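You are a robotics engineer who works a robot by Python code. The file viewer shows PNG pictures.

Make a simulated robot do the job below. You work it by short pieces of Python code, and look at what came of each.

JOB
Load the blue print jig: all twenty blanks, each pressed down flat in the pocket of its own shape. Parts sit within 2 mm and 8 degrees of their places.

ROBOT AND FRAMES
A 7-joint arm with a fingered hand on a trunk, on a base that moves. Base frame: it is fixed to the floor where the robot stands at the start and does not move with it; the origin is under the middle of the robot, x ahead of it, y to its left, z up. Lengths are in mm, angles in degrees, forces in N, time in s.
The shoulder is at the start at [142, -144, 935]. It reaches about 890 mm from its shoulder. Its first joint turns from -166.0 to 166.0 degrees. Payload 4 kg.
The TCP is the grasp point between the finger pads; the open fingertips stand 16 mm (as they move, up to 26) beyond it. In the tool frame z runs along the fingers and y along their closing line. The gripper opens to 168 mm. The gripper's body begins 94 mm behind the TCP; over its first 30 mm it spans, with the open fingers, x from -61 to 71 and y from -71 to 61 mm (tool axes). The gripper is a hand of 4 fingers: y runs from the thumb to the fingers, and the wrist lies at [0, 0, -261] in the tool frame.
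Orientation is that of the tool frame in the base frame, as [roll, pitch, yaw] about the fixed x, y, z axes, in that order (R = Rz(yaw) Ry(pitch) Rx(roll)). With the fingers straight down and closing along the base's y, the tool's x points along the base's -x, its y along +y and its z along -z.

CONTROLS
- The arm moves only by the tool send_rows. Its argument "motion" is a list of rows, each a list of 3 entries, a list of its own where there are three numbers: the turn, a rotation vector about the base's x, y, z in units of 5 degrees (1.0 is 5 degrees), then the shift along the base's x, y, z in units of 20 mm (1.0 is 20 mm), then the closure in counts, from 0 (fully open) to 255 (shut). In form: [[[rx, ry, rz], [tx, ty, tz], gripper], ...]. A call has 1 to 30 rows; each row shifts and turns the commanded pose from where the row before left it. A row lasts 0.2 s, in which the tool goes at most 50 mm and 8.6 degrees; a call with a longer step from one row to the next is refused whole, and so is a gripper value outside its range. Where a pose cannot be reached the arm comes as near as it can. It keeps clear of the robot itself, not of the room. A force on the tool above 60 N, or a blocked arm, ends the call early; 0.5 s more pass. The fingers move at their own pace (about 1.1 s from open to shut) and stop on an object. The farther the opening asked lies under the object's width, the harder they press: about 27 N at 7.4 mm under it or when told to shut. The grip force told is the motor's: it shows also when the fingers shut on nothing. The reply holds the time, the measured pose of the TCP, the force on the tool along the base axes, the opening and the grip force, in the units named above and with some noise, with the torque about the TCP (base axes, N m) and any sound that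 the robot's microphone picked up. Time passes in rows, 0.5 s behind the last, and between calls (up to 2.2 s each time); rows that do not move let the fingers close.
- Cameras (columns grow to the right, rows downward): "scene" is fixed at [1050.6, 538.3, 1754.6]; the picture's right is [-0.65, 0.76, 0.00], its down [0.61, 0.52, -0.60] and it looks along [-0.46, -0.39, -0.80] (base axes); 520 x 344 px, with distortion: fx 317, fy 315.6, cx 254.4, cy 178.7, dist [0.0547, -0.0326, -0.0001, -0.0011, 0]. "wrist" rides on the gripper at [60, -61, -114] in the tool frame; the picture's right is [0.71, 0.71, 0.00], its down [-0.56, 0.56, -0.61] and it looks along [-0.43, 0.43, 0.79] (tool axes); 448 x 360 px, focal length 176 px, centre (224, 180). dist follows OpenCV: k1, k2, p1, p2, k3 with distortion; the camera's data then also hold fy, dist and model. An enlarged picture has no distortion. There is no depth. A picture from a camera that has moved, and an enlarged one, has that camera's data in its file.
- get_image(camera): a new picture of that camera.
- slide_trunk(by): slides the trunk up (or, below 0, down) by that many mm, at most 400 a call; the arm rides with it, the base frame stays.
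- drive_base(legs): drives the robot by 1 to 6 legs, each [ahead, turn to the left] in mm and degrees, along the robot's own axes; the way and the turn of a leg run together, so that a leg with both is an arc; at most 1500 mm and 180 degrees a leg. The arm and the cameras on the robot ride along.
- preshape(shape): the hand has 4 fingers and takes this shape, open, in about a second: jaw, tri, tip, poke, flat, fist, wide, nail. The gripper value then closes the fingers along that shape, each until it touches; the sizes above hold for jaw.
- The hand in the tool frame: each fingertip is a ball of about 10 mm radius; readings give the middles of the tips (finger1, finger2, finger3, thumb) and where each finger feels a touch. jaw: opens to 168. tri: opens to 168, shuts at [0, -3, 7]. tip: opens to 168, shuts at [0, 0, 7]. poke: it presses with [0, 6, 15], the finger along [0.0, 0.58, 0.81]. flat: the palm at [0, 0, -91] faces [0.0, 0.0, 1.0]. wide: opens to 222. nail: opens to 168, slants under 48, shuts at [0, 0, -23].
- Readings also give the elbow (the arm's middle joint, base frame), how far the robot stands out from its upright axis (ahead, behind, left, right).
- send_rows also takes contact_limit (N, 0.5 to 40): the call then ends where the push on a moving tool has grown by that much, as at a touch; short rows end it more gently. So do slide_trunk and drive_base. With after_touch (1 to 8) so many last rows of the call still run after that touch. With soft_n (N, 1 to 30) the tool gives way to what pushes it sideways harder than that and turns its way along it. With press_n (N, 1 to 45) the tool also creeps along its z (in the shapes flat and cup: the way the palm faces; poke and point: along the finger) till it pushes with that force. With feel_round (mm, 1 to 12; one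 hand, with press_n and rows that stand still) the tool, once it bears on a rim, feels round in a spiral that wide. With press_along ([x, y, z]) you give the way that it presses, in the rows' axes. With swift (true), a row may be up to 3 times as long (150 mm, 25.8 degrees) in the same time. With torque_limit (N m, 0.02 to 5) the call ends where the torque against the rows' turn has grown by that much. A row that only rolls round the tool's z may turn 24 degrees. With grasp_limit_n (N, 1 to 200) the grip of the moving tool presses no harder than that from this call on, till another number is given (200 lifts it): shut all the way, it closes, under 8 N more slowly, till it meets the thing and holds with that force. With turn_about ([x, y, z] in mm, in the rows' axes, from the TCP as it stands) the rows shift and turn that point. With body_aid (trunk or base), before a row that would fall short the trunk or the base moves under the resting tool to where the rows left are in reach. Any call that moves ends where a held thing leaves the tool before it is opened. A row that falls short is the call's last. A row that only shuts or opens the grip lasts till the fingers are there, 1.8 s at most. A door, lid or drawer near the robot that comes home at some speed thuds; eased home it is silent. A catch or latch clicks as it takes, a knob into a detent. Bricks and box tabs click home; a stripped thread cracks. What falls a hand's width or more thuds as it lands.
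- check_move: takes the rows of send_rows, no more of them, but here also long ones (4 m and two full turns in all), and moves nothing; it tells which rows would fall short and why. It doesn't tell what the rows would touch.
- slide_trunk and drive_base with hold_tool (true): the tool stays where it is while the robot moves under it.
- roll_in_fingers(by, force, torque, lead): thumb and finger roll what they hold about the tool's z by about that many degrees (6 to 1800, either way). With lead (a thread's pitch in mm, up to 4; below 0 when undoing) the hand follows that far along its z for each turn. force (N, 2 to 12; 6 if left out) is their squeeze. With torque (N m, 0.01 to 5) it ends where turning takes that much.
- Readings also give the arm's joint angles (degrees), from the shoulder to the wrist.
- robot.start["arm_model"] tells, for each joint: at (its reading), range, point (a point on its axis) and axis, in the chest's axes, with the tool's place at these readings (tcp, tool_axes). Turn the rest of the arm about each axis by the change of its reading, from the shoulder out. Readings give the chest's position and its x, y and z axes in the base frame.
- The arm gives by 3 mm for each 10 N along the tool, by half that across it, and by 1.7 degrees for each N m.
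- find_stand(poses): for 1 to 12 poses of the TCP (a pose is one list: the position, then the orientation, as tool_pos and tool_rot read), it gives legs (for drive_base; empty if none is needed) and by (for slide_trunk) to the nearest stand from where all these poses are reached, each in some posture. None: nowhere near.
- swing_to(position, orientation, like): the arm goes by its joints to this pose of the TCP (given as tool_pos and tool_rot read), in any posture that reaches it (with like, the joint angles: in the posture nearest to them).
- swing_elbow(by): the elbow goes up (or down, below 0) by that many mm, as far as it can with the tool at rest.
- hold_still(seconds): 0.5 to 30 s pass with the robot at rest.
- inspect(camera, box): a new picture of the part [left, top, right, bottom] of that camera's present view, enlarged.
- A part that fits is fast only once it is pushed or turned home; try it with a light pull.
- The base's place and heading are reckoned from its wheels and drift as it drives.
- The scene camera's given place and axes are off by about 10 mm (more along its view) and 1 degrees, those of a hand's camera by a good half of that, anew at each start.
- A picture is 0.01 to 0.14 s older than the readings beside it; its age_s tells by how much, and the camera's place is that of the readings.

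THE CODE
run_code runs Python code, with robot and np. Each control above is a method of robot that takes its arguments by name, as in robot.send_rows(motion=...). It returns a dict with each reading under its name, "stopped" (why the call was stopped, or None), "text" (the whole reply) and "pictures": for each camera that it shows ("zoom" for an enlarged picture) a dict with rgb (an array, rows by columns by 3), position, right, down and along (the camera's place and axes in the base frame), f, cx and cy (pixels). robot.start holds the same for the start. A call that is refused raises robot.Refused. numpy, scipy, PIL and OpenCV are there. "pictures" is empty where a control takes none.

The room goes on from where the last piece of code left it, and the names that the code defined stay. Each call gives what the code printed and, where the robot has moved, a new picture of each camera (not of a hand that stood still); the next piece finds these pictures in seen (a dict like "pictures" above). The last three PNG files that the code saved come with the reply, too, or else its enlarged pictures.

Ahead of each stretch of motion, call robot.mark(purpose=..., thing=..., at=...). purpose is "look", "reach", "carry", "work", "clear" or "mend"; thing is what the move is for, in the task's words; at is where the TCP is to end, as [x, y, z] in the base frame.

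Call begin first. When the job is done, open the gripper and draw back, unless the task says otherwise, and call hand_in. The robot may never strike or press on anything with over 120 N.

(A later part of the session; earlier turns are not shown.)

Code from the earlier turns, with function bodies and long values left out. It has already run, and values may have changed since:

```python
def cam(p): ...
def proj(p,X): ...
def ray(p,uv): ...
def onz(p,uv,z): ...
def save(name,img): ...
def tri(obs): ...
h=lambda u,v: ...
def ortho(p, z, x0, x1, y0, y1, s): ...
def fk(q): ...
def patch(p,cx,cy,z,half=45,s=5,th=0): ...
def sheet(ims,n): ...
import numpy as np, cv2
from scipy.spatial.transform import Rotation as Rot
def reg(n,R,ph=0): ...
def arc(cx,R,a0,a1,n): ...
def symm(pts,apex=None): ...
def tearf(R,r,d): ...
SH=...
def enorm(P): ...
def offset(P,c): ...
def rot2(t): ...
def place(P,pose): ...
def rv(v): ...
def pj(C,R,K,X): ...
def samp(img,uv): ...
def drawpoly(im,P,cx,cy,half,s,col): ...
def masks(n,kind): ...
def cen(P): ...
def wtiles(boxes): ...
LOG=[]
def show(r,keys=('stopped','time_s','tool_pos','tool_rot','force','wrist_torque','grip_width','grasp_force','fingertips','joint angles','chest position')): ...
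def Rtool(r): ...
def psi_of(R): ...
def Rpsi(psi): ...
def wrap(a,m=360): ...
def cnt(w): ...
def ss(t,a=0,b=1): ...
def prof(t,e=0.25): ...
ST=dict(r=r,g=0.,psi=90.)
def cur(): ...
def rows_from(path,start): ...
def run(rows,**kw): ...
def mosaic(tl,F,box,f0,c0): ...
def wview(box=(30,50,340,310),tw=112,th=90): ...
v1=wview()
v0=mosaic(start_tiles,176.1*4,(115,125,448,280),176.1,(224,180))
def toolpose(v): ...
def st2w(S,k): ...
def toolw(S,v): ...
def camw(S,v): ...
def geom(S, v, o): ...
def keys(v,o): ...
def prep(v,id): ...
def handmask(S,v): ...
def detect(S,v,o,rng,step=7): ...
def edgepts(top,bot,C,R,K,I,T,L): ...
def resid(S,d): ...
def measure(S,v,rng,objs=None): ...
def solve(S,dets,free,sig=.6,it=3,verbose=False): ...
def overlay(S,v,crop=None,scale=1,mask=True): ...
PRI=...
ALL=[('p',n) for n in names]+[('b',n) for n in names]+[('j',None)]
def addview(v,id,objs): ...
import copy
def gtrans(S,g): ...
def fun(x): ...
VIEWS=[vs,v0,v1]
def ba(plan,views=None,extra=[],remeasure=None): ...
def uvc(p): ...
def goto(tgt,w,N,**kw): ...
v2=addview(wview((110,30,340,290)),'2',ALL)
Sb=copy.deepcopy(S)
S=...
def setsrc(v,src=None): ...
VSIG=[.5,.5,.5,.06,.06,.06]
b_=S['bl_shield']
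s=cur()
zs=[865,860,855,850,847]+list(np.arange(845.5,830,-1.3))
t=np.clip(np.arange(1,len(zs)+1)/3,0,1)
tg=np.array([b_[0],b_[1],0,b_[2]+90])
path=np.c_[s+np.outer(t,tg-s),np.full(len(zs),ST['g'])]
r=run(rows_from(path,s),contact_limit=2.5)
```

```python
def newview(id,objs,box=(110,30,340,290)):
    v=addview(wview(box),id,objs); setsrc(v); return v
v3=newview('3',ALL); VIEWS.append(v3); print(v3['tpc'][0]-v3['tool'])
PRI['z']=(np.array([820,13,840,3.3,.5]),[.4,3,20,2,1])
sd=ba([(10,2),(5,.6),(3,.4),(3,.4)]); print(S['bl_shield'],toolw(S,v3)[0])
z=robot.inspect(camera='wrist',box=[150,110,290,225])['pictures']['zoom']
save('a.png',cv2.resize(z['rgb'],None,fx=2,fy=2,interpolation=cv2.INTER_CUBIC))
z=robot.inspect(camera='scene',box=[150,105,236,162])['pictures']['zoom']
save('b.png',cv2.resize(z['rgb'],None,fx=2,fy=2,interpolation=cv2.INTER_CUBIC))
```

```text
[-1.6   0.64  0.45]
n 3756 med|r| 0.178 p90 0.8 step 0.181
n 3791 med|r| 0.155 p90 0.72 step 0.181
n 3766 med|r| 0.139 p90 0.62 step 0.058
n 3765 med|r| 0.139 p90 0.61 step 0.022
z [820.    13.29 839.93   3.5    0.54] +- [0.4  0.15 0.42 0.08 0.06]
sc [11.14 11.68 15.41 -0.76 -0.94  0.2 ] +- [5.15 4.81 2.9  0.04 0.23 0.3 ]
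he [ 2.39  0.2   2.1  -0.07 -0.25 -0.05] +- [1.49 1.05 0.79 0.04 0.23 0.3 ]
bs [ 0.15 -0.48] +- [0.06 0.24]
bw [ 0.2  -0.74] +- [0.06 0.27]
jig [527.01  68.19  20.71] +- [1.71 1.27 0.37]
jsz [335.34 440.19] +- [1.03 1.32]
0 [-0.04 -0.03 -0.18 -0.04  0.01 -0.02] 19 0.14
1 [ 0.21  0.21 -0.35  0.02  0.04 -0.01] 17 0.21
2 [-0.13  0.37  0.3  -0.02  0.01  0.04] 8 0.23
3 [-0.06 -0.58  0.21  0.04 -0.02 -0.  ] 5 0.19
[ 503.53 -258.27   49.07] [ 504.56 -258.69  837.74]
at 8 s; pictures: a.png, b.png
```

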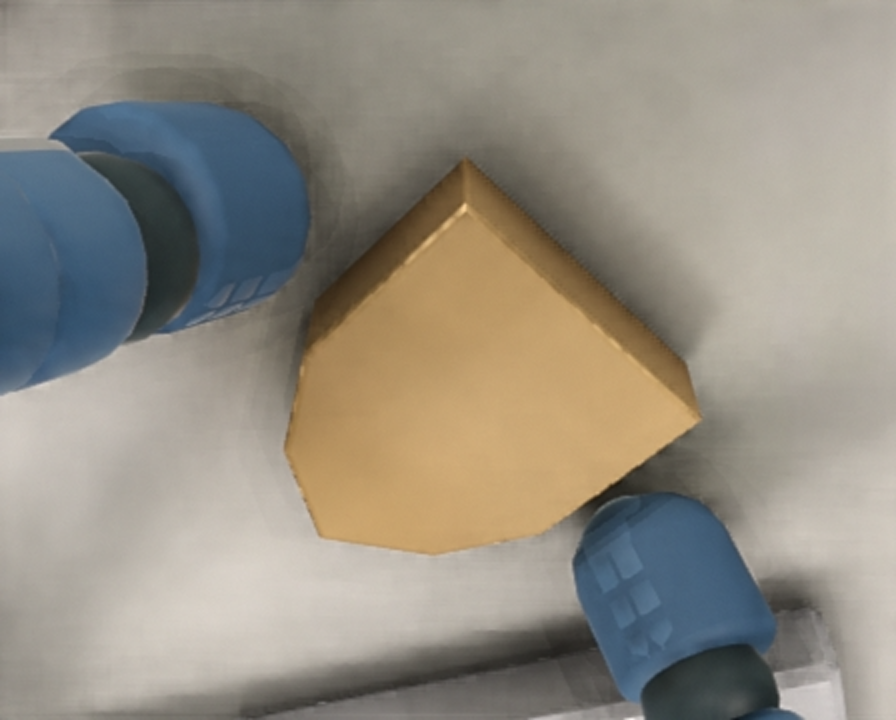

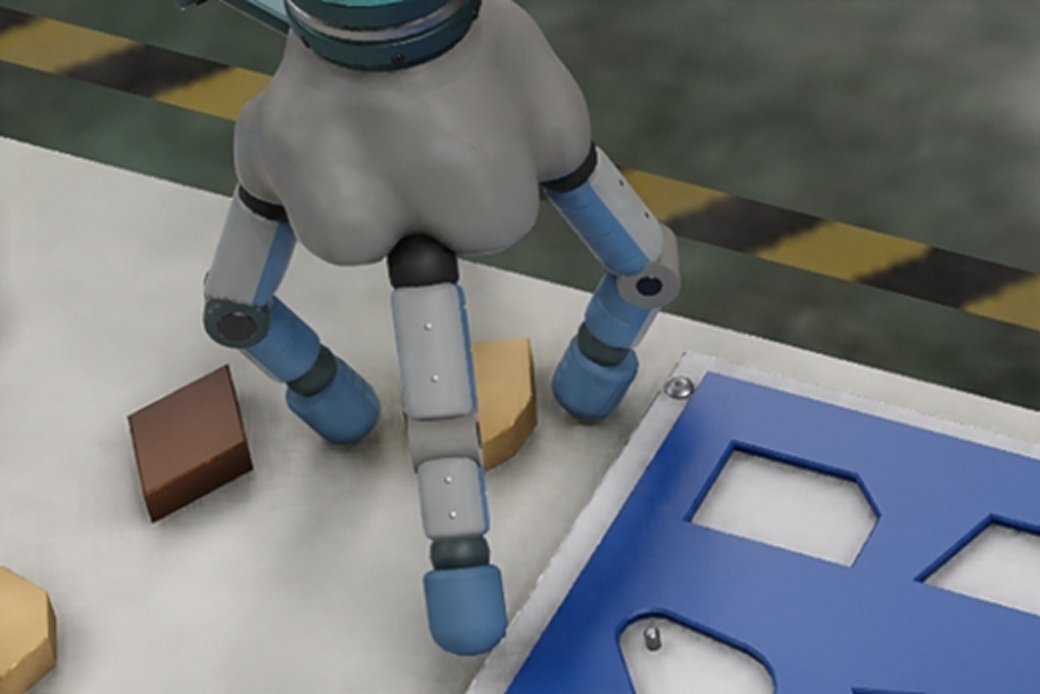

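```python
r=run([[[0,0,0],[-0.7/20,0.3/20,3.4/20],cnt(52)],[[0,0,0],[0,0,0],255]],grasp_limit_n=12); print(r['text'])
z=robot.inspect(camera='wrist',box=[150,110,290,225])['pictures']['zoom']
save('a.png',cv2.resize(z['rgb'],None,fx=2,fy=2,interpolation=cv2.INTER_CUBIC))
```

```text
stopped: None | time_s: 9.6 | tool_pos: [504.3, -257.6, 841.1] | tool_rot: [180.0, 0.0, -131.0] | force: [-0.3, 0.7, 1.1] | wrist_torque: [0.01, 0.04, 0.01] | grip_width: 45.2 | grasp_force: 12.4 | fingertips: [[110.5, 0.5, -2.7], [-0.1, 27.6, 4.8], [-109.7, 0.0, -1.4], [-0.2, -30.8, 4.8]] | joint angles: [58.4, -40.3, 20.7, 106.7, -0.1, 52.6, -157.0] | chest position: [0.7, -0.2, 1014.5]
time_s: 9.6
tool_pos: [504.3, -257.6, 841.1]
tool_rot: [180.0, 0.0, -131.0]
force: [-0.3, 0.7, 1.1]
wrist_torque: [0.01, 0.04, 0.01]
grip_width: 45.2
grasp_force: 12.4
shape: tip
fingertips: [[110.5, 0.5, -2.7], [-0.1, 27.6, 4.8], [-109.7, 0.0, -1.4], [-0.2, -30.8, 4.8]]
touch: [-, [0.4, 21.2, 7.5], -, [-0.9, -22.7, 5.6]]
joint angles: [58.4, -40.3, 20.7, 106.7, -0.1, 52.6, -157.0]
elbow: [264.2, -180.4, 1247.4]
joints allow a turn about the tool's z of: [350.0, -20.0]
trunk travel left (down, up): [-499.0, 91.0]
robot x, y, heading: [-0.3, 2.4, 0.0]
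stands out: [592.0, 255.0, 267.0, 373.0]
chest position: [0.7, -0.2, 1014.5]
chest axes: [[1.0, 0.0, 0.0], [0.0, 1.0, 0.0], [0.0, 0.0, 1.0]]
at 10 s; pictures: scene, wrist, a.png
```

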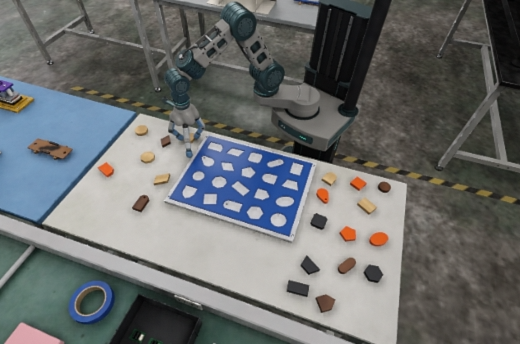

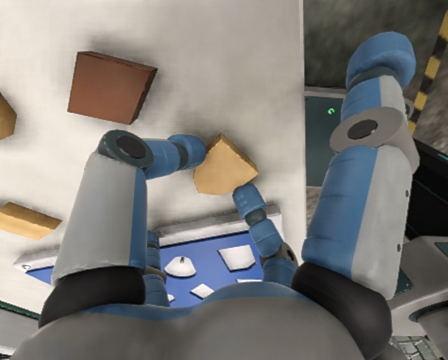

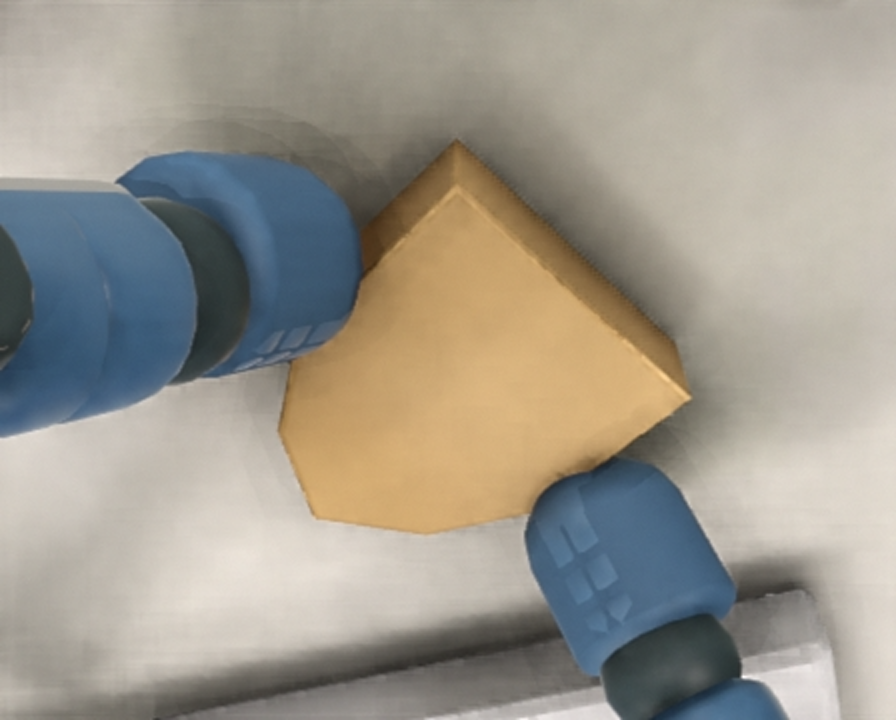

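```python
def others(*ex): return [o for o in ALL if o not in ex]
def inhand(v,n,key,init,free_world=True,plan=((10,2),(5,.7),(3,.4),(3,.4)),tilt=2.):
    S[key]=np.array(init,float); PRI[key]=(np.array(init,float),[5,5,10 if n[:4]!='circ' else .01,3,tilt,tilt])
    v['objs']=[o for o in v['objs'] if o[0]!='h']+[('h',n,key)]
    for rng,sig in plan:
        measure(S,v,rng); sd=solve(S,v['det'],[key,'v_'+v['id']],sig,2)
    d=[d for d in v['det'] if d['o'][0]=='h']
    print(key,S[key],'+-',sd[key],'n',len(d[0]['I']) if d else 0,'res',np.median(abs(resid(S,d[0]))).round(2) if d else None,'view',S['v_'+v['id']])
ALL.remove(('b','shield'))
v4=newview('4',ALL); inhand(v4,'shield','h4',[0,0,-90,-7.8,0,0])
robot.mark(purpose='carry',thing='shield blank',at=[*S['pk_shield'][:2],858])
r=run([[[0,0,0],[0,0,z/20],255] for z in (3,7,8,6)]); print(r.get('touch'))
v5=newview('5',ALL); inhand(v5,'shield','h5',S['h4'])
save('o.png',overlay(S,v5,(200,280,700,700),2))
```

```text
h4 [  0.08   0.2  -89.41  -8.16  -0.36  -0.21] +- [0.19 0.28 0.63 0.43 1.25 0.66] n 39 res 0.3 view [ 0.15  0.02  0.16  0.06 -0.05 -0.04]
stopped: None | time_s: 10.8 | tool_pos: [503.6, -257.3, 864.8] | tool_rot: [-179.9, 0.0, -131.0] | force: [0.9, 0.0, 0.5] | wrist_torque: [0.01, 0.01, 0.0] | grip_width: 45.2 | grasp_force: 11.8 | fingertips: [[96.9, 0.2, 4.4], [-0.1, 27.6, 4.8], [-98.4, -0.1, 4.4], [-0.2, -30.8, 4.8]] | joint angles: [58.1, -39.9, 18.0, 105.4, -0.1, 56.5, -157.1] | chest position: [0.7, -0.2, 1014.5]
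[None, [0.2, 20.1, 7.1], None, [-0.4, -22.9, 6.1]]
h5 [  0.23   0.21 -89.33  -8.87   0.14   0.03] +- [0.17 0.29 0.64 0.37 1.32 0.61] n 38 res 0.24 view [-0.24 -0.23 -0.12  0.07  0.   -0.03]
at 11 s; pictures: scene, wrist, o.png
```

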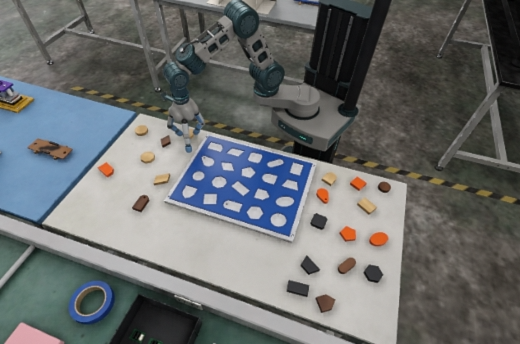

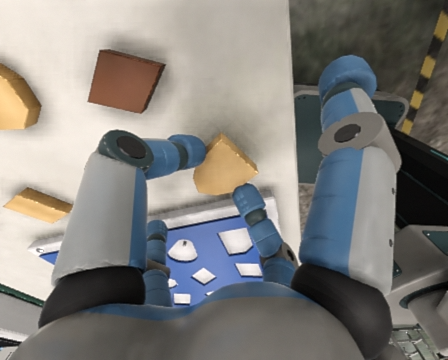

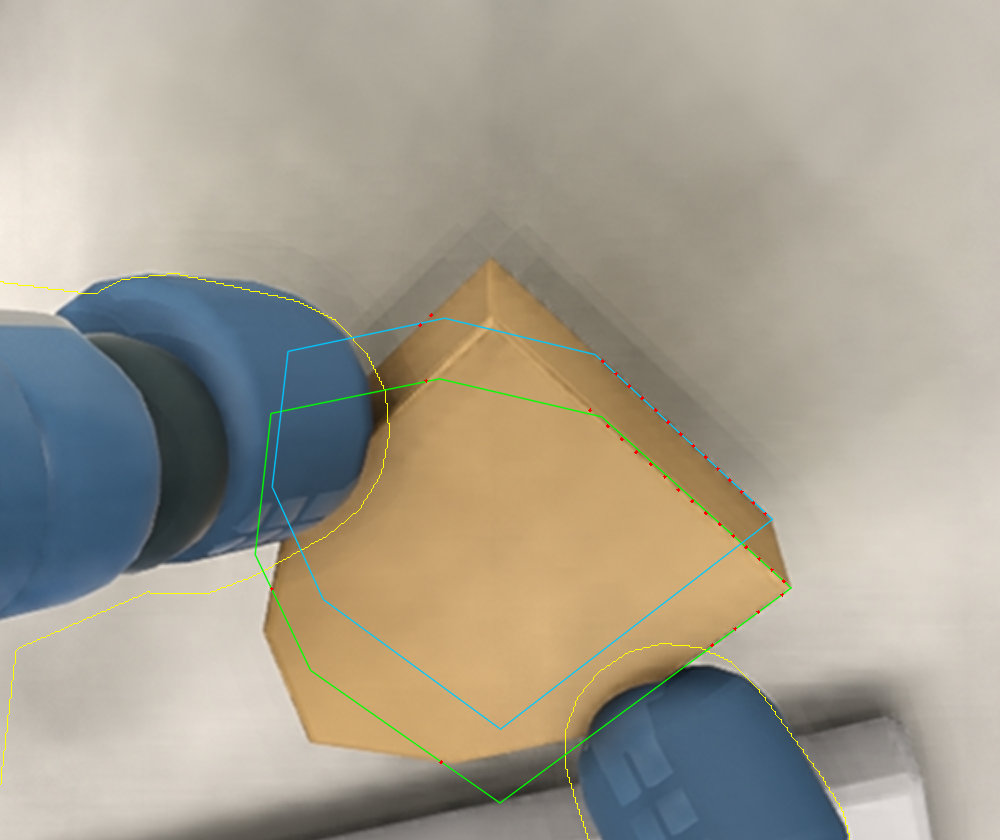

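```python
inhand(v4,'shield','h4',[0,0,0,-7.8,0,0]); inhand(v5,'shield','h5',S['h4'])
save('o.png',overlay(S,v5,(200,280,700,700),2))
p=robot.get_image(camera='wrist')['pictures']['wrist']; save('a.png',p['rgb'])
print(robot.check_move(motion=[[[0,0,0],[0,0,0],255]])['text'])
```

```text
h4 [-0.12 -0.27  0.14 -7.76 -0.86  0.27] +- [0.11 0.09 0.2  0.22 0.46 0.29] n 77 res 0.07 view [ 0.15  0.02  0.16  0.06 -0.05 -0.04]
h5 [-0.12 -0.28  0.14 -7.94 -1.31  0.15] +- [0.11 0.09 0.2  0.22 0.46 0.28] n 76 res 0.1 view [-0.24 -0.23 -0.12  0.07  0.   -0.03]
every row is in reach
fingertips at the last pose, as now bent (base frame): [[440.0, -331.0, 860.0], [482.0, -239.0, 860.0], [568.0, -184.0, 860.0], [526.0, -277.0, 860.0]]
at 11 s; pictures: scene, wrist, o.png, a.png
```

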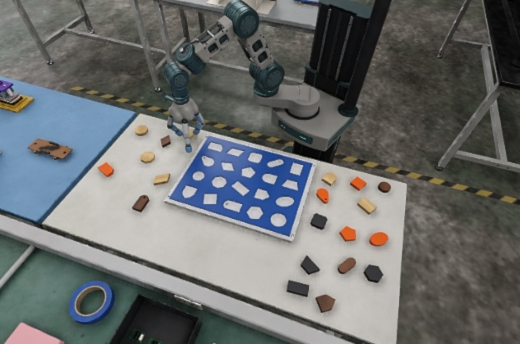

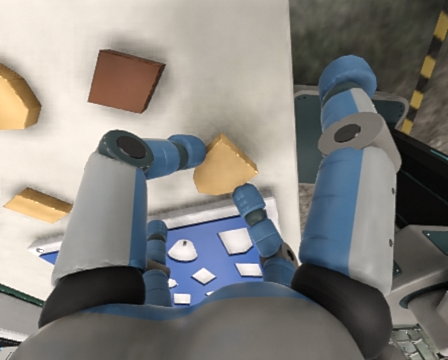

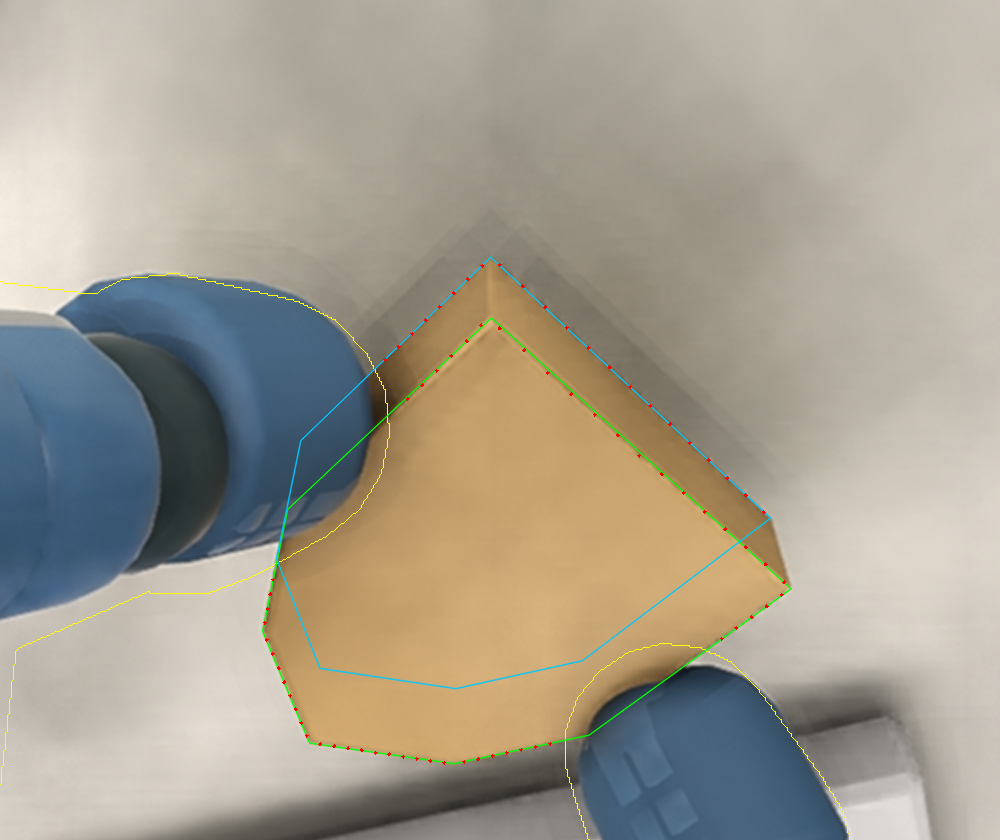

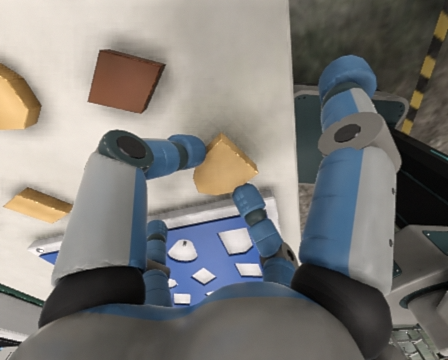

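```python
def blend(s,tgt,zc,N,g0,g1,ga=0,gb=1,up=.3,dn=.3,lead=.08,tail=.08):
    t=np.arange(1,N+1)/N; u=prof((t-lead)/(1-lead-tail),.3)
    P=s+np.outer(u,np.array(tgt,float)-s)
    e=lambda x:np.sin(np.clip(x,0,1)*np.pi/2)**1.5
    P[:,2]=s[2]+(zc-s[2])*e(t/up)+(tgt[2]-zc)*(1-e((1-t)/dn))
    return np.c_[P,g0+(g1-g0)*ss(t,ga,gb)]
pk=S['pk_shield']; s=cur()
path=blend(s,[pk[0],pk[1],874,pk[2]+90-0.14],885,13,cnt(40),cnt(40))
print(path.round(1))
r=run(rows_from(path,s)); print(r.get('touch'))
```

```text
[[ 503.6 -257.3  869.8  139.   194.3]
 [ 507.1 -253.4  877.2  138.5  194.3]
 [ 518.3 -241.2  883.1  136.8  194.3]
 [ 537.2 -220.6  885.   134.1  194.3]
 [ 562.  -193.6  885.   130.4  194.3]
 [ 587.1 -166.1  885.   126.7  194.3]
 [ 612.2 -138.7  885.   123.   194.3]
 [ 637.4 -111.3  885.   119.3  194.3]
 [ 662.1  -84.2  885.   115.7  194.3]
 [ 681.   -63.6  883.9  112.9  194.3]
 [ 692.2  -51.4  880.7  111.2  194.3]
 [ 695.7  -47.5  876.7  110.7  194.3]
 [ 695.7  -47.5  874.   110.7  194.3]]
stopped: None | time_s: 13.9 | tool_pos: [695.2, -47.2, 874.6] | tool_rot: [-179.7, -0.1, -159.0] | force: [0.4, 0.2, 0.2] | wrist_torque: [0.01, 0.02, 0.0] | grip_width: 45.2 | grasp_force: 11.8 | fingertips: [[96.9, 0.2, 4.4], [-0.1, 27.6, 4.8], [-96.6, -0.1, 5.3], [-0.2, -30.8, 4.8]] | joint angles: [24.0, -26.5, 41.5, 66.2, 0.7, 72.3, -109.2] | chest position: [0.7, -0.2, 1014.5]
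[None, [0.1, 20.7, 7.3], None, [0.1, -23.6, 5.7]]
at 14 s; pictures: scene, wrist
```

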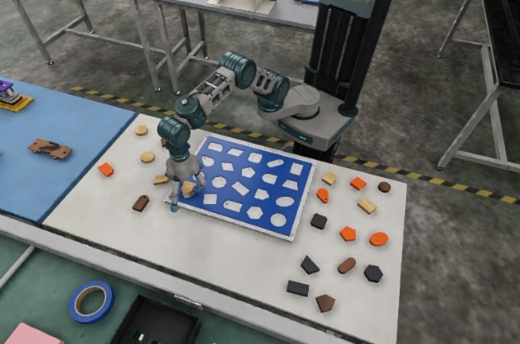

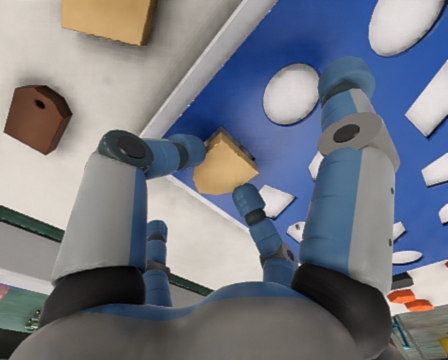

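```python
import time
t0=time.time()
v6=newview('6',ALL,(0,0,448,290)); print(time.time()-t0); VIEWS.append(v6); print(v6['tpc'][0]-v6['tool'])
S['h6']=S['h5'].copy(); PRI['h6']=(S['h5'].copy(),[5,5,10,3,2,2]); v6['objs'].append(('h','shield','h6'))
sd=ba([(16,3),(8,1),(4,.5),(3,.4)],extra=['h6']); print(time.time()-t0)
def relerr(v,n,key):
    top,bot=geom(S,v,('h',n,key)); P=SH[n][0](*S['sh_'+n]); pk=S['pk_'+n]
    A=P-P.mean(0);B=bot[:,:2]-bot[:,:2].mean(0); th=np.degrees(np.arctan2((A[:,0]*B[:,1]-A[:,1]*B[:,0]).sum(),(A*B).sum()))
    o=bot[:,:2].mean(0)-rot2(np.radians(th))@P.mean(0)
    return np.array([*o,th]),bot[:,2]
print(relerr(v6,'shield','h6'),S['pk_shield'],toolw(S,v6)[0])
save('o.png',overlay(S,v6))
```

```text
24.251264810562134
[ 0.51 -0.36 -0.09]
n 4318 med|r| 0.217 p90 0.95 step 0.738
n 4318 med|r| 0.18 p90 0.88 step 0.117
n 4303 med|r| 0.155 p90 0.75 step 0.807
n 4292 med|r| 0.143 p90 0.66 step 0.094
z [820.01  13.23 839.87   3.41   0.53] +- [0.4  0.11 0.41 0.06 0.04]
sc [11.65 11.75 16.02 -0.75 -0.95  0.19] +- [1.79 1.69 1.62 0.03 0.07 0.08]
he [ 2.38  0.11  2.23 -0.06 -0.24 -0.05] +- [0.71 0.72 0.55 0.03 0.07 0.08]
bs [ 0.13 -0.5 ] +- [0.04 0.24]
bw [ 0.18 -0.7 ] +- [0.05 0.26]
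jig [527.17  68.32  20.72] +- [0.84 0.83 0.1 ]
jsz [335.53 440.38] +- [0.52 0.69]
h6 [-0.04 -0.42  0.01 -8.38 -1.21 -0.14] +- [0.71 0.7  0.24 0.54 0.51 0.31]
0 [-0.01 -0.   -0.06 -0.03  0.02 -0.01] 19 0.13
1 [ 0.23  0.22 -0.21  0.02  0.04 -0.02] 17 0.21
2 [-0.13  0.38  0.41 -0.02  0.01  0.03] 8 0.21
3 [-0.05 -0.57  0.31  0.04 -0.02 -0.  ] 5 0.21
6 [-0.05 -0.06 -0.49 -0.   -0.02 -0.  ] 14 0.2
41.03172278404236
(array([695.57, -48.11,  21.11]), array([853.  , 853.06, 852.89, 852.55, 852.17, 851.94, 851.88])) [696.04 -47.51  20.77] [695.3  -47.36 874.09]
at 14 s; pictures: o.png
```

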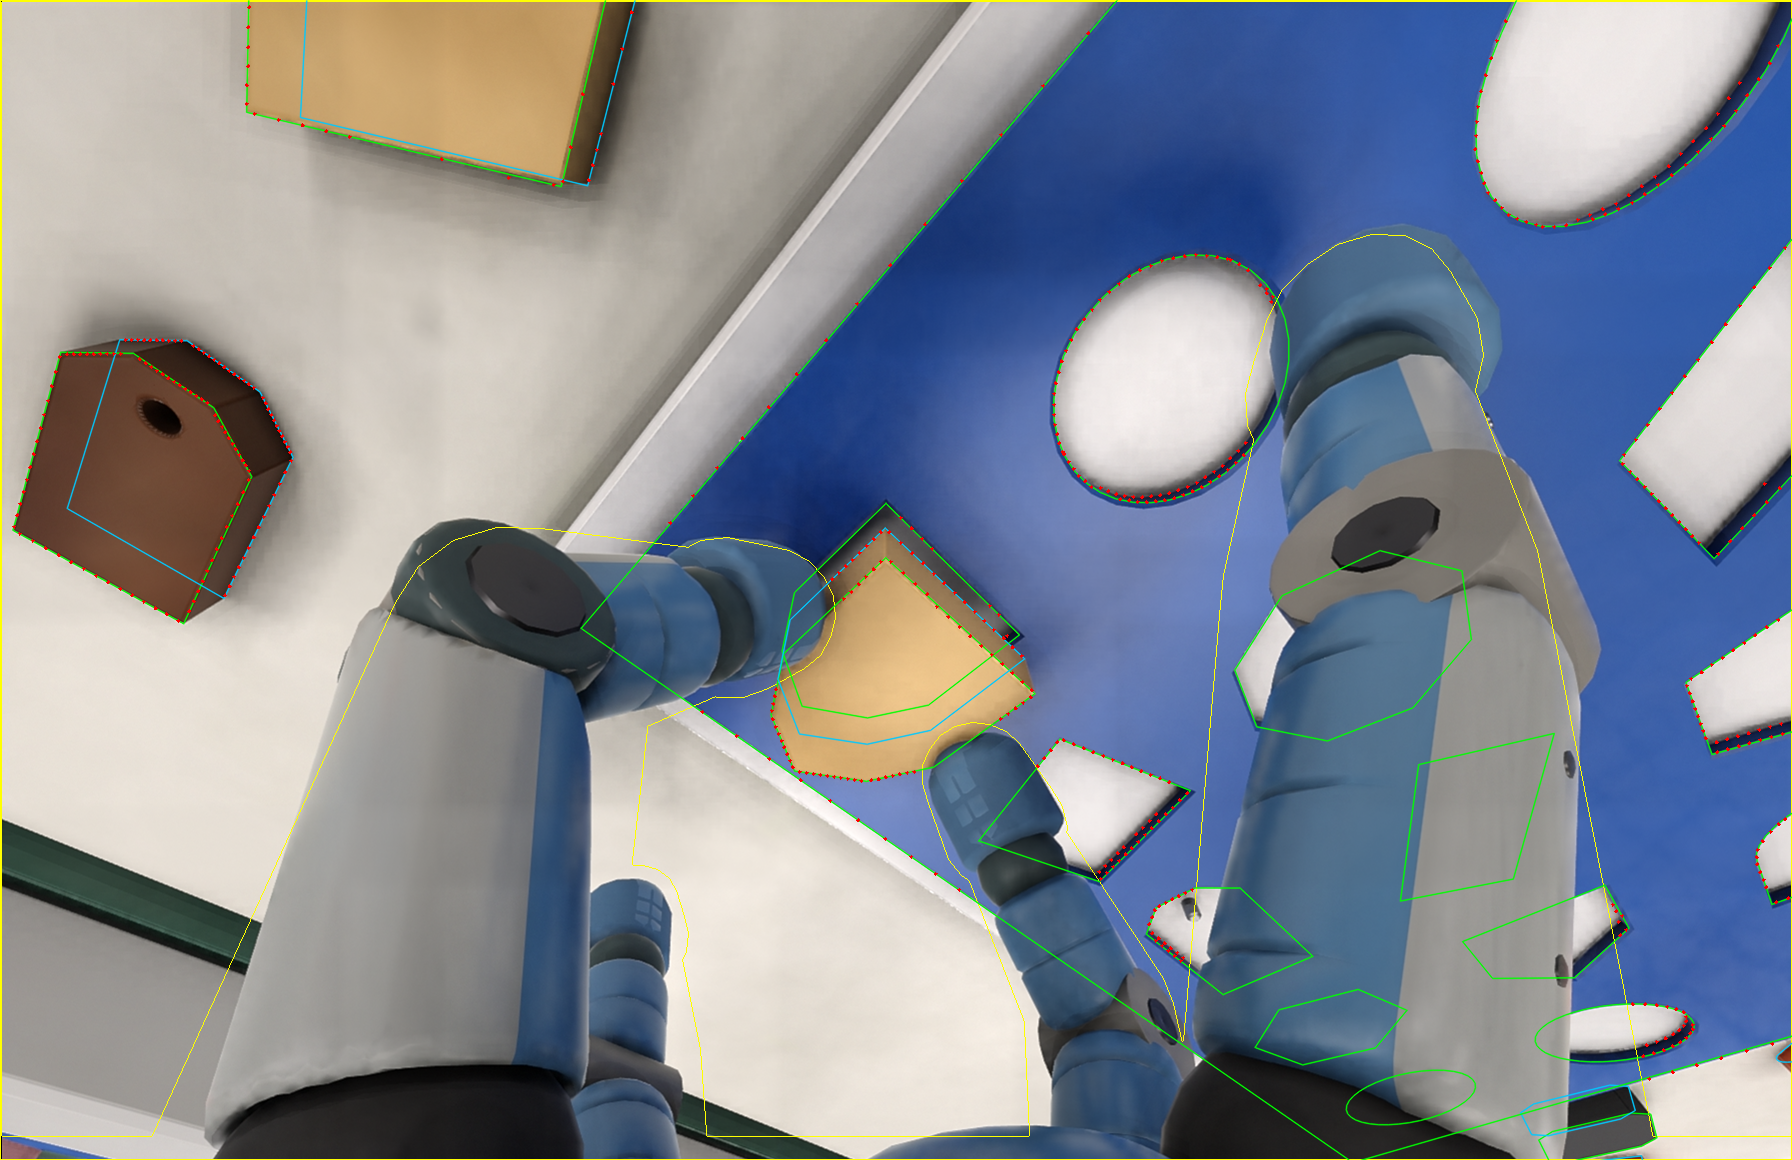

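```python
def rel(d,N,g=None,**kw):
    t=prof(np.arange(1,N+1)/N); g=ST['g'] if g is None else g
    return run(rows_from(np.c_[np.outer(t,d),np.full(N,g)],np.zeros(4)),**kw)
def bigview(id,objs,box=(0,0,448,290)):
    # whole view at 2x, the middle at 4x
    tl=wtiles([[0,0,224,180],[224,0,448,180],[0,120,224,300],[224,120,448,300]])
    M=mosaic(tl,176.1*4,box,176.1,(224,180)); t2=wtiles([[168,112,280,202]])
    M2=mosaic(t2,176.1*4,box,176.1,(224,180)); k=cv2.erode(M2['valid'].astype(np.uint8),np.ones((5,5)))>0; M['rgb'][k]=M2['rgb'][k]
    r=ST['r']; M.update(tips=np.array(r['fingertips']),tool=np.array(r['tool_pos']),Rt=Rtool(r),stand=ST['stand'],kind='w',q=np.array(r['joint angles']))
    v=addview(M,id,objs); setsrc(v); return v
r=rel([.47,.6,-10.5,-.34],4)
v7=newview('7',ALL,(110,20,340,270)); inhand(v7,'shield','h7',S['h6'])
print(relerr(v7,'shield','h7'),S['pk_shield'],toolw(S,v7)[0],v7['tpc'][0])
save('o.png',overlay(S,v7,(200,280,700,740),2))
```

```text
stopped: None | time_s: 15.0 | tool_pos: [696.8, -46.7, 863.7] | tool_rot: [-179.8, -0.1, -159.4] | force: [0.2, 0.3, -0.4] | wrist_torque: [-0.01, 0.01, 0.01] | grip_width: 45.2 | grasp_force: 12.3 | fingertips: [[96.9, 0.2, 4.4], [-0.1, 27.6, 4.8], [-96.6, -0.1, 5.3], [-0.2, -30.8, 4.8]] | joint angles: [24.1, -26.7, 42.1, 67.1, 0.6, 70.6, -108.6] | chest position: [0.8, -0.2, 1014.5]
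h7 [-0.32 -0.63  0.19 -7.8  -1.43  0.31] +- [0.12 0.09 0.21 0.23 0.46 0.29] n 76 res 0.17 view [-0.7   0.13  0.1   0.01  0.   -0.03]
(array([695.46, -47.83,  20.84]), array([843.53, 843.34, 843.01, 842.53, 842.17, 842.03, 842.23])) [696.04 -47.51  20.77] [695.49 -46.69 863.75] [694.75 -47.11 863.53]
at 15 s; pictures: scene, wrist, o.png
```

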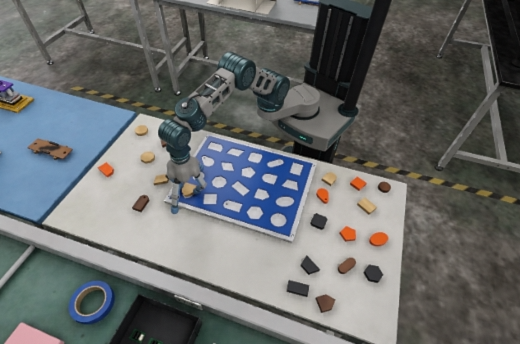

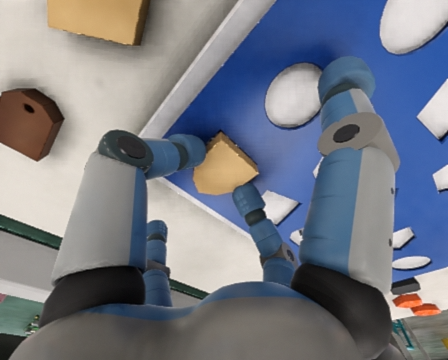

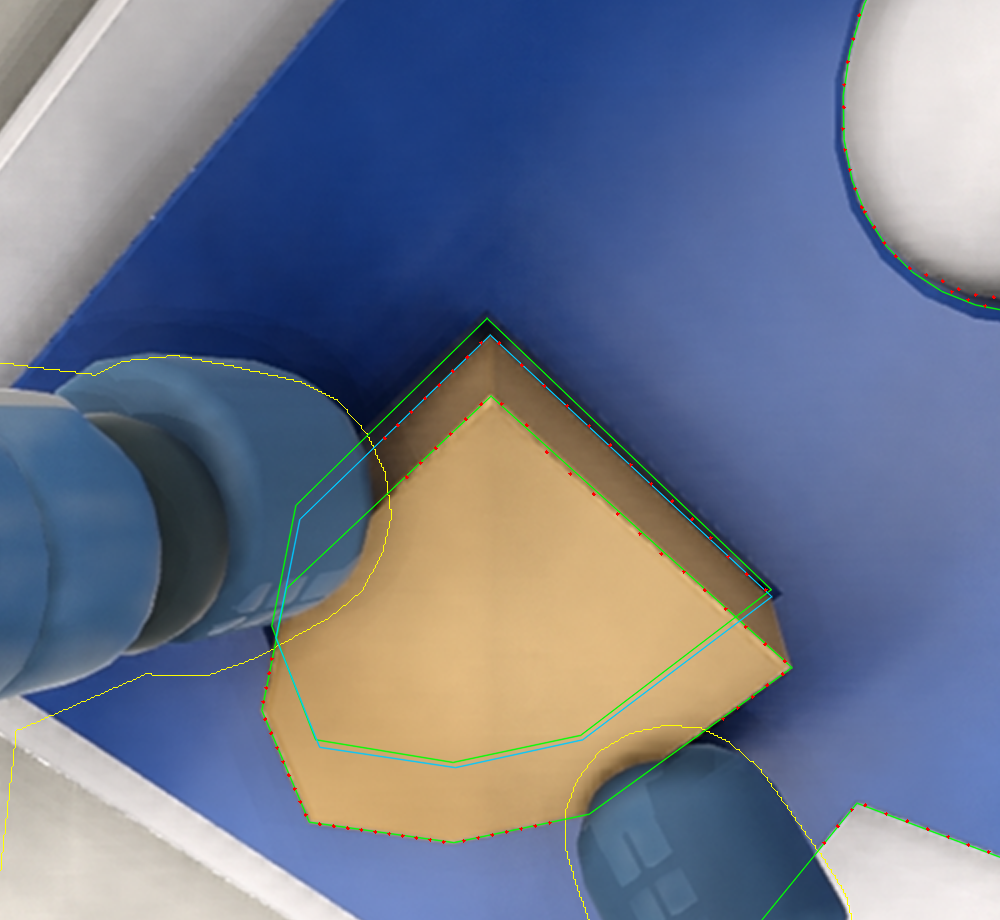

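```python
robot.mark(purpose='work',thing='shield blank',at=[*S['pk_shield'][:2],857])
rows=[[[0,0,0],[.45/20,.2/20,-1/20],ST['g']]]+[[[0,0,0],[0,0,-1.3/20],ST['g']]]*7
r=run(rows,contact_limit=5); print(r.get('touch')); print(r['text'][-300:])
v8=newview('8',ALL,(110,20,340,270)); inhand(v8,'shield','h8',S['h6'])
print(relerr(v8,'shield','h8'),S['pk_shield'],toolw(S,v8)[0],v8['tpc'][0])
save('o.png',overlay(S,v8,(200,280,700,740),2))
```

```text
stopped: stopped in row 8: the force on the tool changed by as much as was asked; the commanded pose now lies on the row's line, as far along as the tool got | time_s: 17.2 | tool_pos: [696.2, -47.1, 857.4] | tool_rot: [-179.7, -0.1, -159.4] | force: [0.0, -0.3, 1.6] | wrist_torque: [-0.02, 0.01, -0.01] | grip_width: 45.5 | grasp_force: 12.0 | fingertips: [[96.9, 0.2, 4.4], [-0.1, 27.3, 5.7], [-96.6, -0.1, 5.3], [-0.2, -30.8, 4.8]] | joint angles: [24.1, -26.8, 42.6, 67.6, 0.7, 69.7, -108.6] | chest position: [0.7, -0.2, 1014.4]
[None, [0.1, 20.8, 6.2], None, [-0.2, -24.3, 6.8]]
 2.4, 0.0]
stands out: [803.0, 255.0, 267.0, 267.0]
chest position: [0.7, -0.2, 1014.4]
chest axes: [[1.0, 0.0, 0.0], [0.0, 1.0, 0.0], [0.0, 0.0, 1.0]]
stopped in row 8: the force on the tool changed by as much as was asked; the commanded pose now lies on the row's line, as far along as the tool got
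h8 [-0.11 -0.66  0.19 -8.05 -0.55  0.14] +- [0.12 0.1  0.24 0.25 0.5  0.33] n 74 res 0.24 view [-0.03  0.35 -0.12 -0.   -0.01  0.05]
(array([696.02, -47.55,  20.79]), array([836.57, 836.55, 836.42, 836.2 , 835.99, 835.88, 835.9 ])) [696.04 -47.51  20.77] [695.8  -46.67 857.49] [694.97 -46.82 858.08]
at 17 s; pictures: scene, wrist, o.png
```

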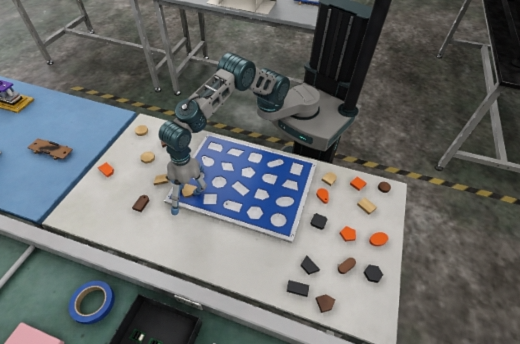

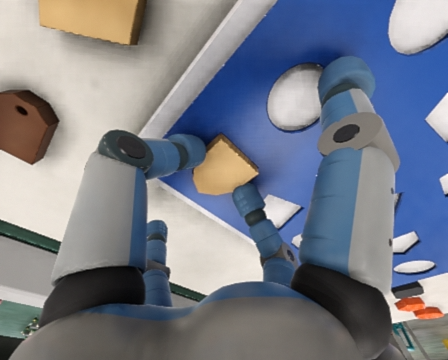

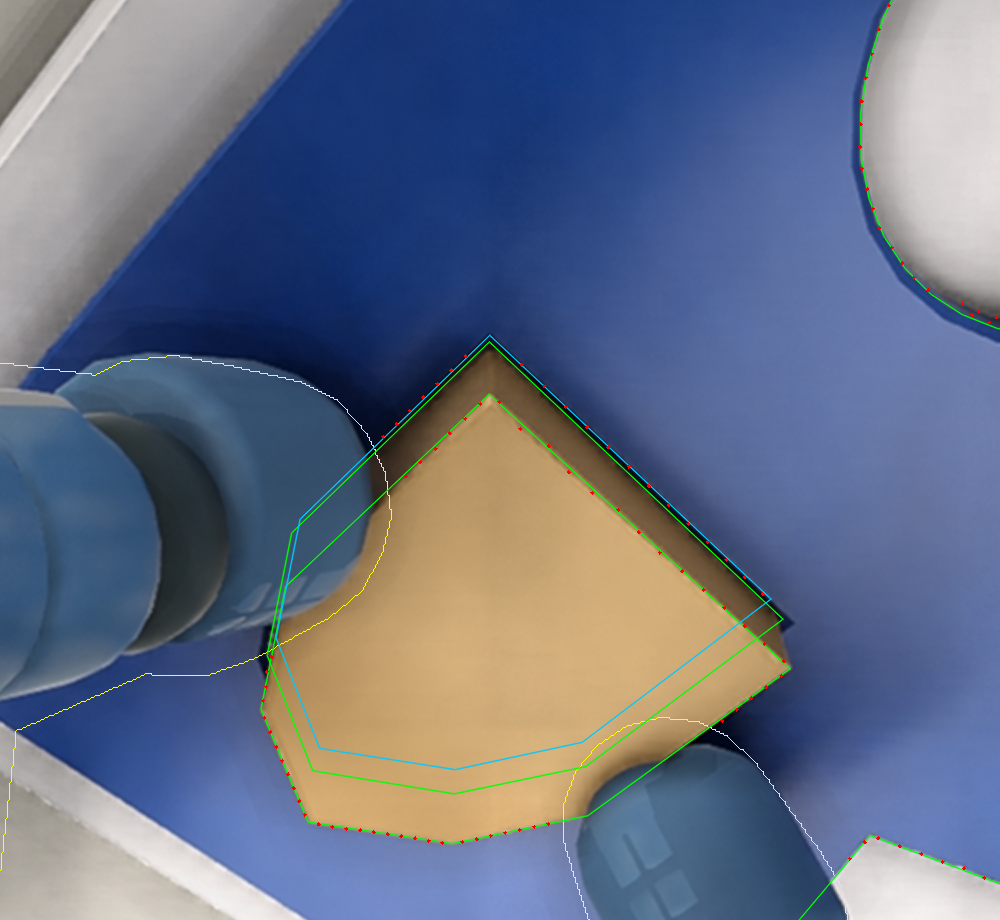

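```python
g=ST['g']
r=run([[[0,0,0],[0,0,-1.3/20],g],[[0,0,0],[0,0,-1.3/20],g],[[0,0,0],[0,0,0],g],[[0,0,0],[0,0,0],g]]); print(r['text'])
v9=newview('9',ALL,(110,20,340,270)); inhand(v9,'shield','h9',S['h8'])
print(relerr(v9,'shield','h9'),S['pk_shield'],toolw(S,v9)[0],v9['tpc'][0])
```

```text
stopped: None | time_s: 18.1 | tool_pos: [696.2, -47.1, 857.4] | tool_rot: [-179.7, 0.0, -159.4] | force: [0.2, -1.3, 4.1] | wrist_torque: [-0.04, -0.01, 0.02] | grip_width: 45.5 | grasp_force: 11.8 | fingertips: [[96.9, 0.2, 4.4], [-0.1, 27.3, 5.7], [-96.6, -0.1, 5.3], [-0.2, -30.8, 4.8]] | joint angles: [24.1, -26.8, 42.6, 67.7, 0.7, 69.6, -108.6] | chest position: [0.4, -0.2, 1014.5]
time_s: 18.1
tool_pos: [696.2, -47.1, 857.4]
tool_rot: [-179.7, 0.0, -159.4]
force: [0.2, -1.3, 4.1]
mean force: [-0.18, 0.11, 4.68]
wrist_torque: [-0.04, -0.01, 0.02]
grip_width: 45.5
grasp_force: 11.8
shape: tip
fingertips: [[96.9, 0.2, 4.4], [-0.1, 27.3, 5.7], [-96.6, -0.1, 5.3], [-0.2, -30.8, 4.8]]
touch: [-, [-0.4, 21.4, 9.1], -, [-0.5, -24.2, 8.4]]
joint angles: [24.1, -26.8, 42.6, 67.7, 0.7, 69.6, -108.6]
elbow: [414.9, -59.8, 1184.2]
joints allow a turn about the tool's z of: [290.0, -130.0]
trunk travel left (down, up): [-499.0, 91.0]
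robot x, y, heading: [-0.3, 2.4, 0.0]
stands out: [803.0, 255.0, 267.0, 267.0]
chest position: [0.4, -0.2, 1014.5]
chest axes: [[1.0, 0.0, 0.0003], [0.0, 1.0, 0.0], [-0.0003, 0.0, 1.0]]
h9 [-0.08 -0.66  0.18 -8.09 -0.47  0.13] +- [0.12 0.11 0.24 0.25 0.5  0.34] n 74 res 0.29 view [-0.06  0.34 -0.21  0.01 -0.01  0.05]
(array([696.06, -47.5 ,  20.78]), array([836.36, 836.39, 836.28, 836.09, 835.88, 835.76, 835.74])) [696.04 -47.51  20.77] [695.78 -46.65 857.38] [695.02 -46.74 858.02]
at 18 s; pictures: scene, wrist, 210_zoom.png, 211_zoom.png, 212_zoom.png
```

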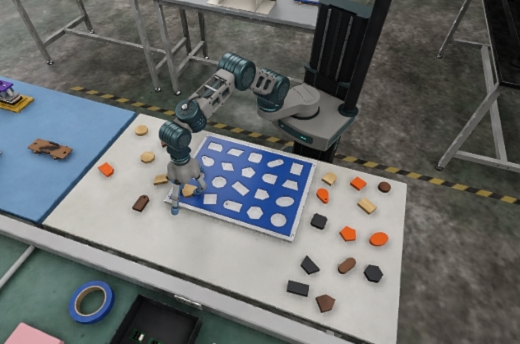

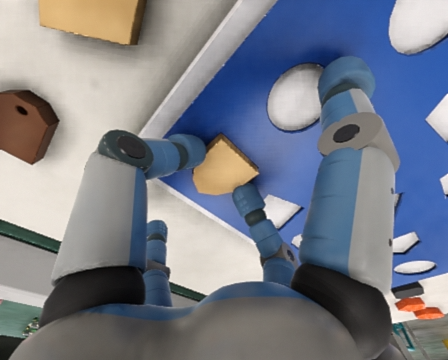

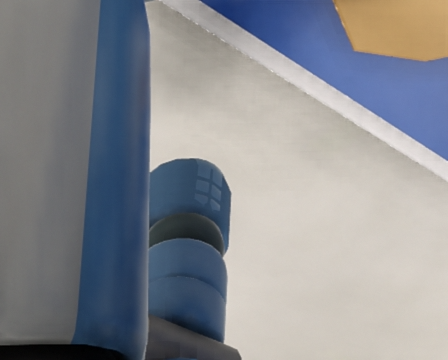

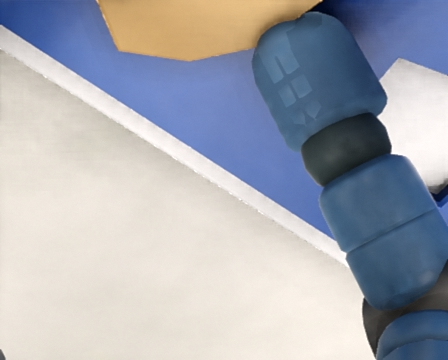

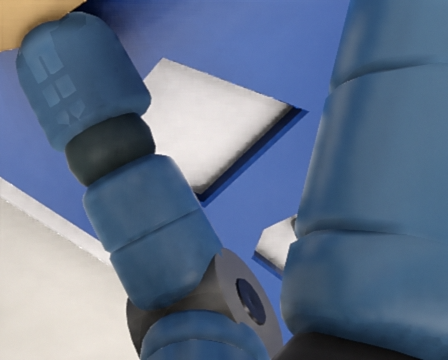

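```python
robot.mark(purpose='clear',thing='shield blank',at=[*S['pk_shield'][:2],880])
g=cnt(43.1)
r=run([[[0,0,0],[0,0,1.2/20],g],[[0,0,0],[0,0,1.2/20],g]]+[[[0,0,0],[0,0,0],g]]*3,grasp_limit_n=200); print(r.get('touch'))
```

```text
stopped: None | time_s: 19.6 | tool_pos: [696.7, -47.3, 857.9] | tool_rot: [-179.6, 0.1, -159.4] | force: [-0.4, 0.6, 2.9] | wrist_torque: [-0.08, -0.08, -0.04] | grip_width: 45.0 | grasp_force: 8.2 | fingertips: [[96.9, 0.2, 4.4], [-0.1, 27.3, 5.7], [-96.6, -0.1, 5.3], [0.2, -29.9, 6.4]] | joint angles: [24.1, -26.8, 42.6, 67.5, 0.9, 69.7, -108.8] | chest position: [0.6, -0.1, 1014.5]
[None, [-0.3, 20.5, 7.7], None, [-0.4, -26.1, 10.1]]
at 20 s; pictures: scene, wrist
```

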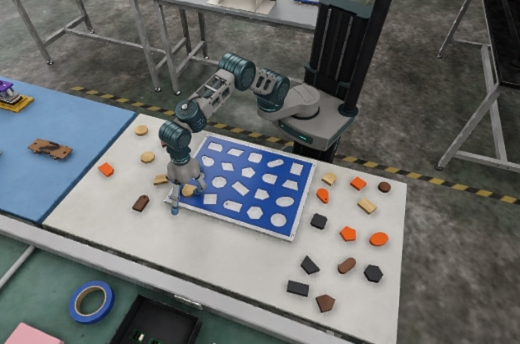

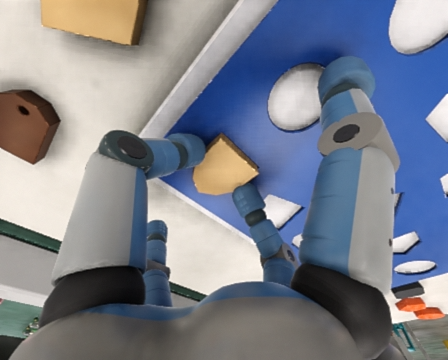

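```python
g=cnt(54)
r=run([[[0,0,0],[0,0,1/20],g],[[0,0,0],[0,0,6/20],g],[[0,0,0],[0,0,12/20],g]]); print(r.get('touch'))
S['in_shield']=S['pk_shield'].copy(); ALL.remove(('p','shield')); ALL.append(('i','shield'))
```

```text
stopped: None | time_s: 20.8 | tool_pos: [696.8, -48.5, 875.8] | tool_rot: [-179.7, 0.0, -159.5] | force: [-0.1, -0.1, -0.8] | wrist_torque: [-0.01, 0.04, 0.03] | grip_width: 54.3 | grasp_force: 0.0 | fingertips: [[118.7, 0.1, -6.7], [0.1, 34.4, 6.0], [-114.7, 0.2, -5.8], [0.4, -35.3, 5.0]] | joint angles: [23.8, -26.2, 41.2, 66.3, 0.7, 72.4, -108.9] | chest position: [0.8, -0.2, 1014.5]
None
at 21 s; pictures: scene, wrist
```

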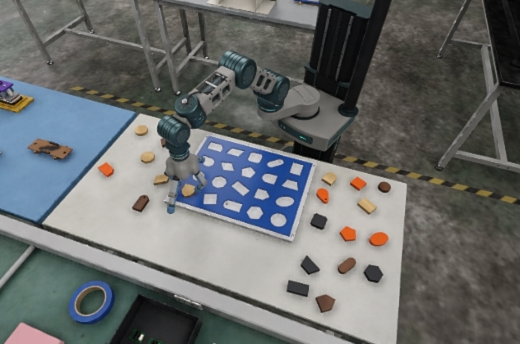

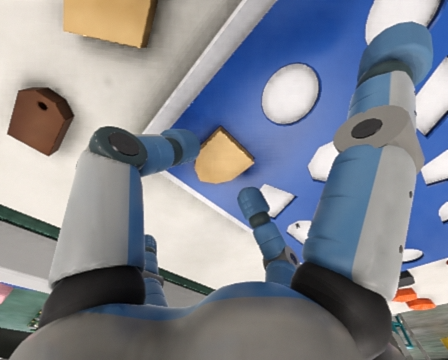

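```python
va=bigview('a',ALL); 
def fitview(v,extra=[],plan=((12,2),(6,.8),(3,.4),(3,.4))):
    for rng,sig in plan:
        measure(S,v,rng); sd=solve(S,v['det'],['v_'+v['id']]+extra,sig,2)
    print('view',v['id'],S['v_'+v['id']],'+-',sd['v_'+v['id']][:3],'objs',len(v['det']),'res',np.median(abs(np.concatenate([resid(S,d) for d in v['det']]))).round(2))
    return sd
fitview(va,['in_shield']); print(S['in_shield']-S['pk_shield'])
b_=S['bl_rhomb']; al=-np.degrees(np.arctan2(*S['sh_rhomb']))
robot.mark(purpose='reach',thing='rhombus blank',at=[b_[0],b_[1],840])
s=cur(); path=blend(s,[b_[0],b_[1],860,b_[2]+al],888,24,ST['g'],cnt(46),lead=0,tail=0,up=.2,dn=.25)
rows=rows_from(path,s); print(max(abs(x[0][2]) for x in rows)*5); print(robot.check_move(motion=rows)['text'])
r=run(rows)
```

```text
view a [-1.23  0.38  0.34 -0.1  -0.09 -0.03] +- [0.03 0.03 0.02] objs 12 res 0.5
[-0.14 -0.96  0.22]
8.462308409131566
every row is in reach
fingertips at the last pose, as now bent (base frame): [[641.0, -214.0, 867.0], [609.0, -332.0, 854.0], [518.0, -413.0, 866.0], [548.0, -295.0, 854.0]]
stopped: None | time_s: 26.0 | tool_pos: [578.2, -315.1, 860.4] | tool_rot: [180.0, 0.1, 58.3] | force: [-0.5, 0.3, -0.5] | wrist_torque: [0.0, 0.02, 0.01] | grip_width: 45.6 | grasp_force: 0.0 | fingertips: [[124.5, 0.1, -13.0], [-0.4, 33.3, 7.6], [-123.7, 0.2, -12.6], [0.2, -32.9, 6.8]] | joint angles: [30.0, 1.6, 32.0, 84.8, 0.2, 63.2, 0.0] | chest position: [0.7, -0.2, 1014.5]
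at 26 s; pictures: scene, wrist, 220_zoom.png, 221_zoom.png, 222_zoom.png
```

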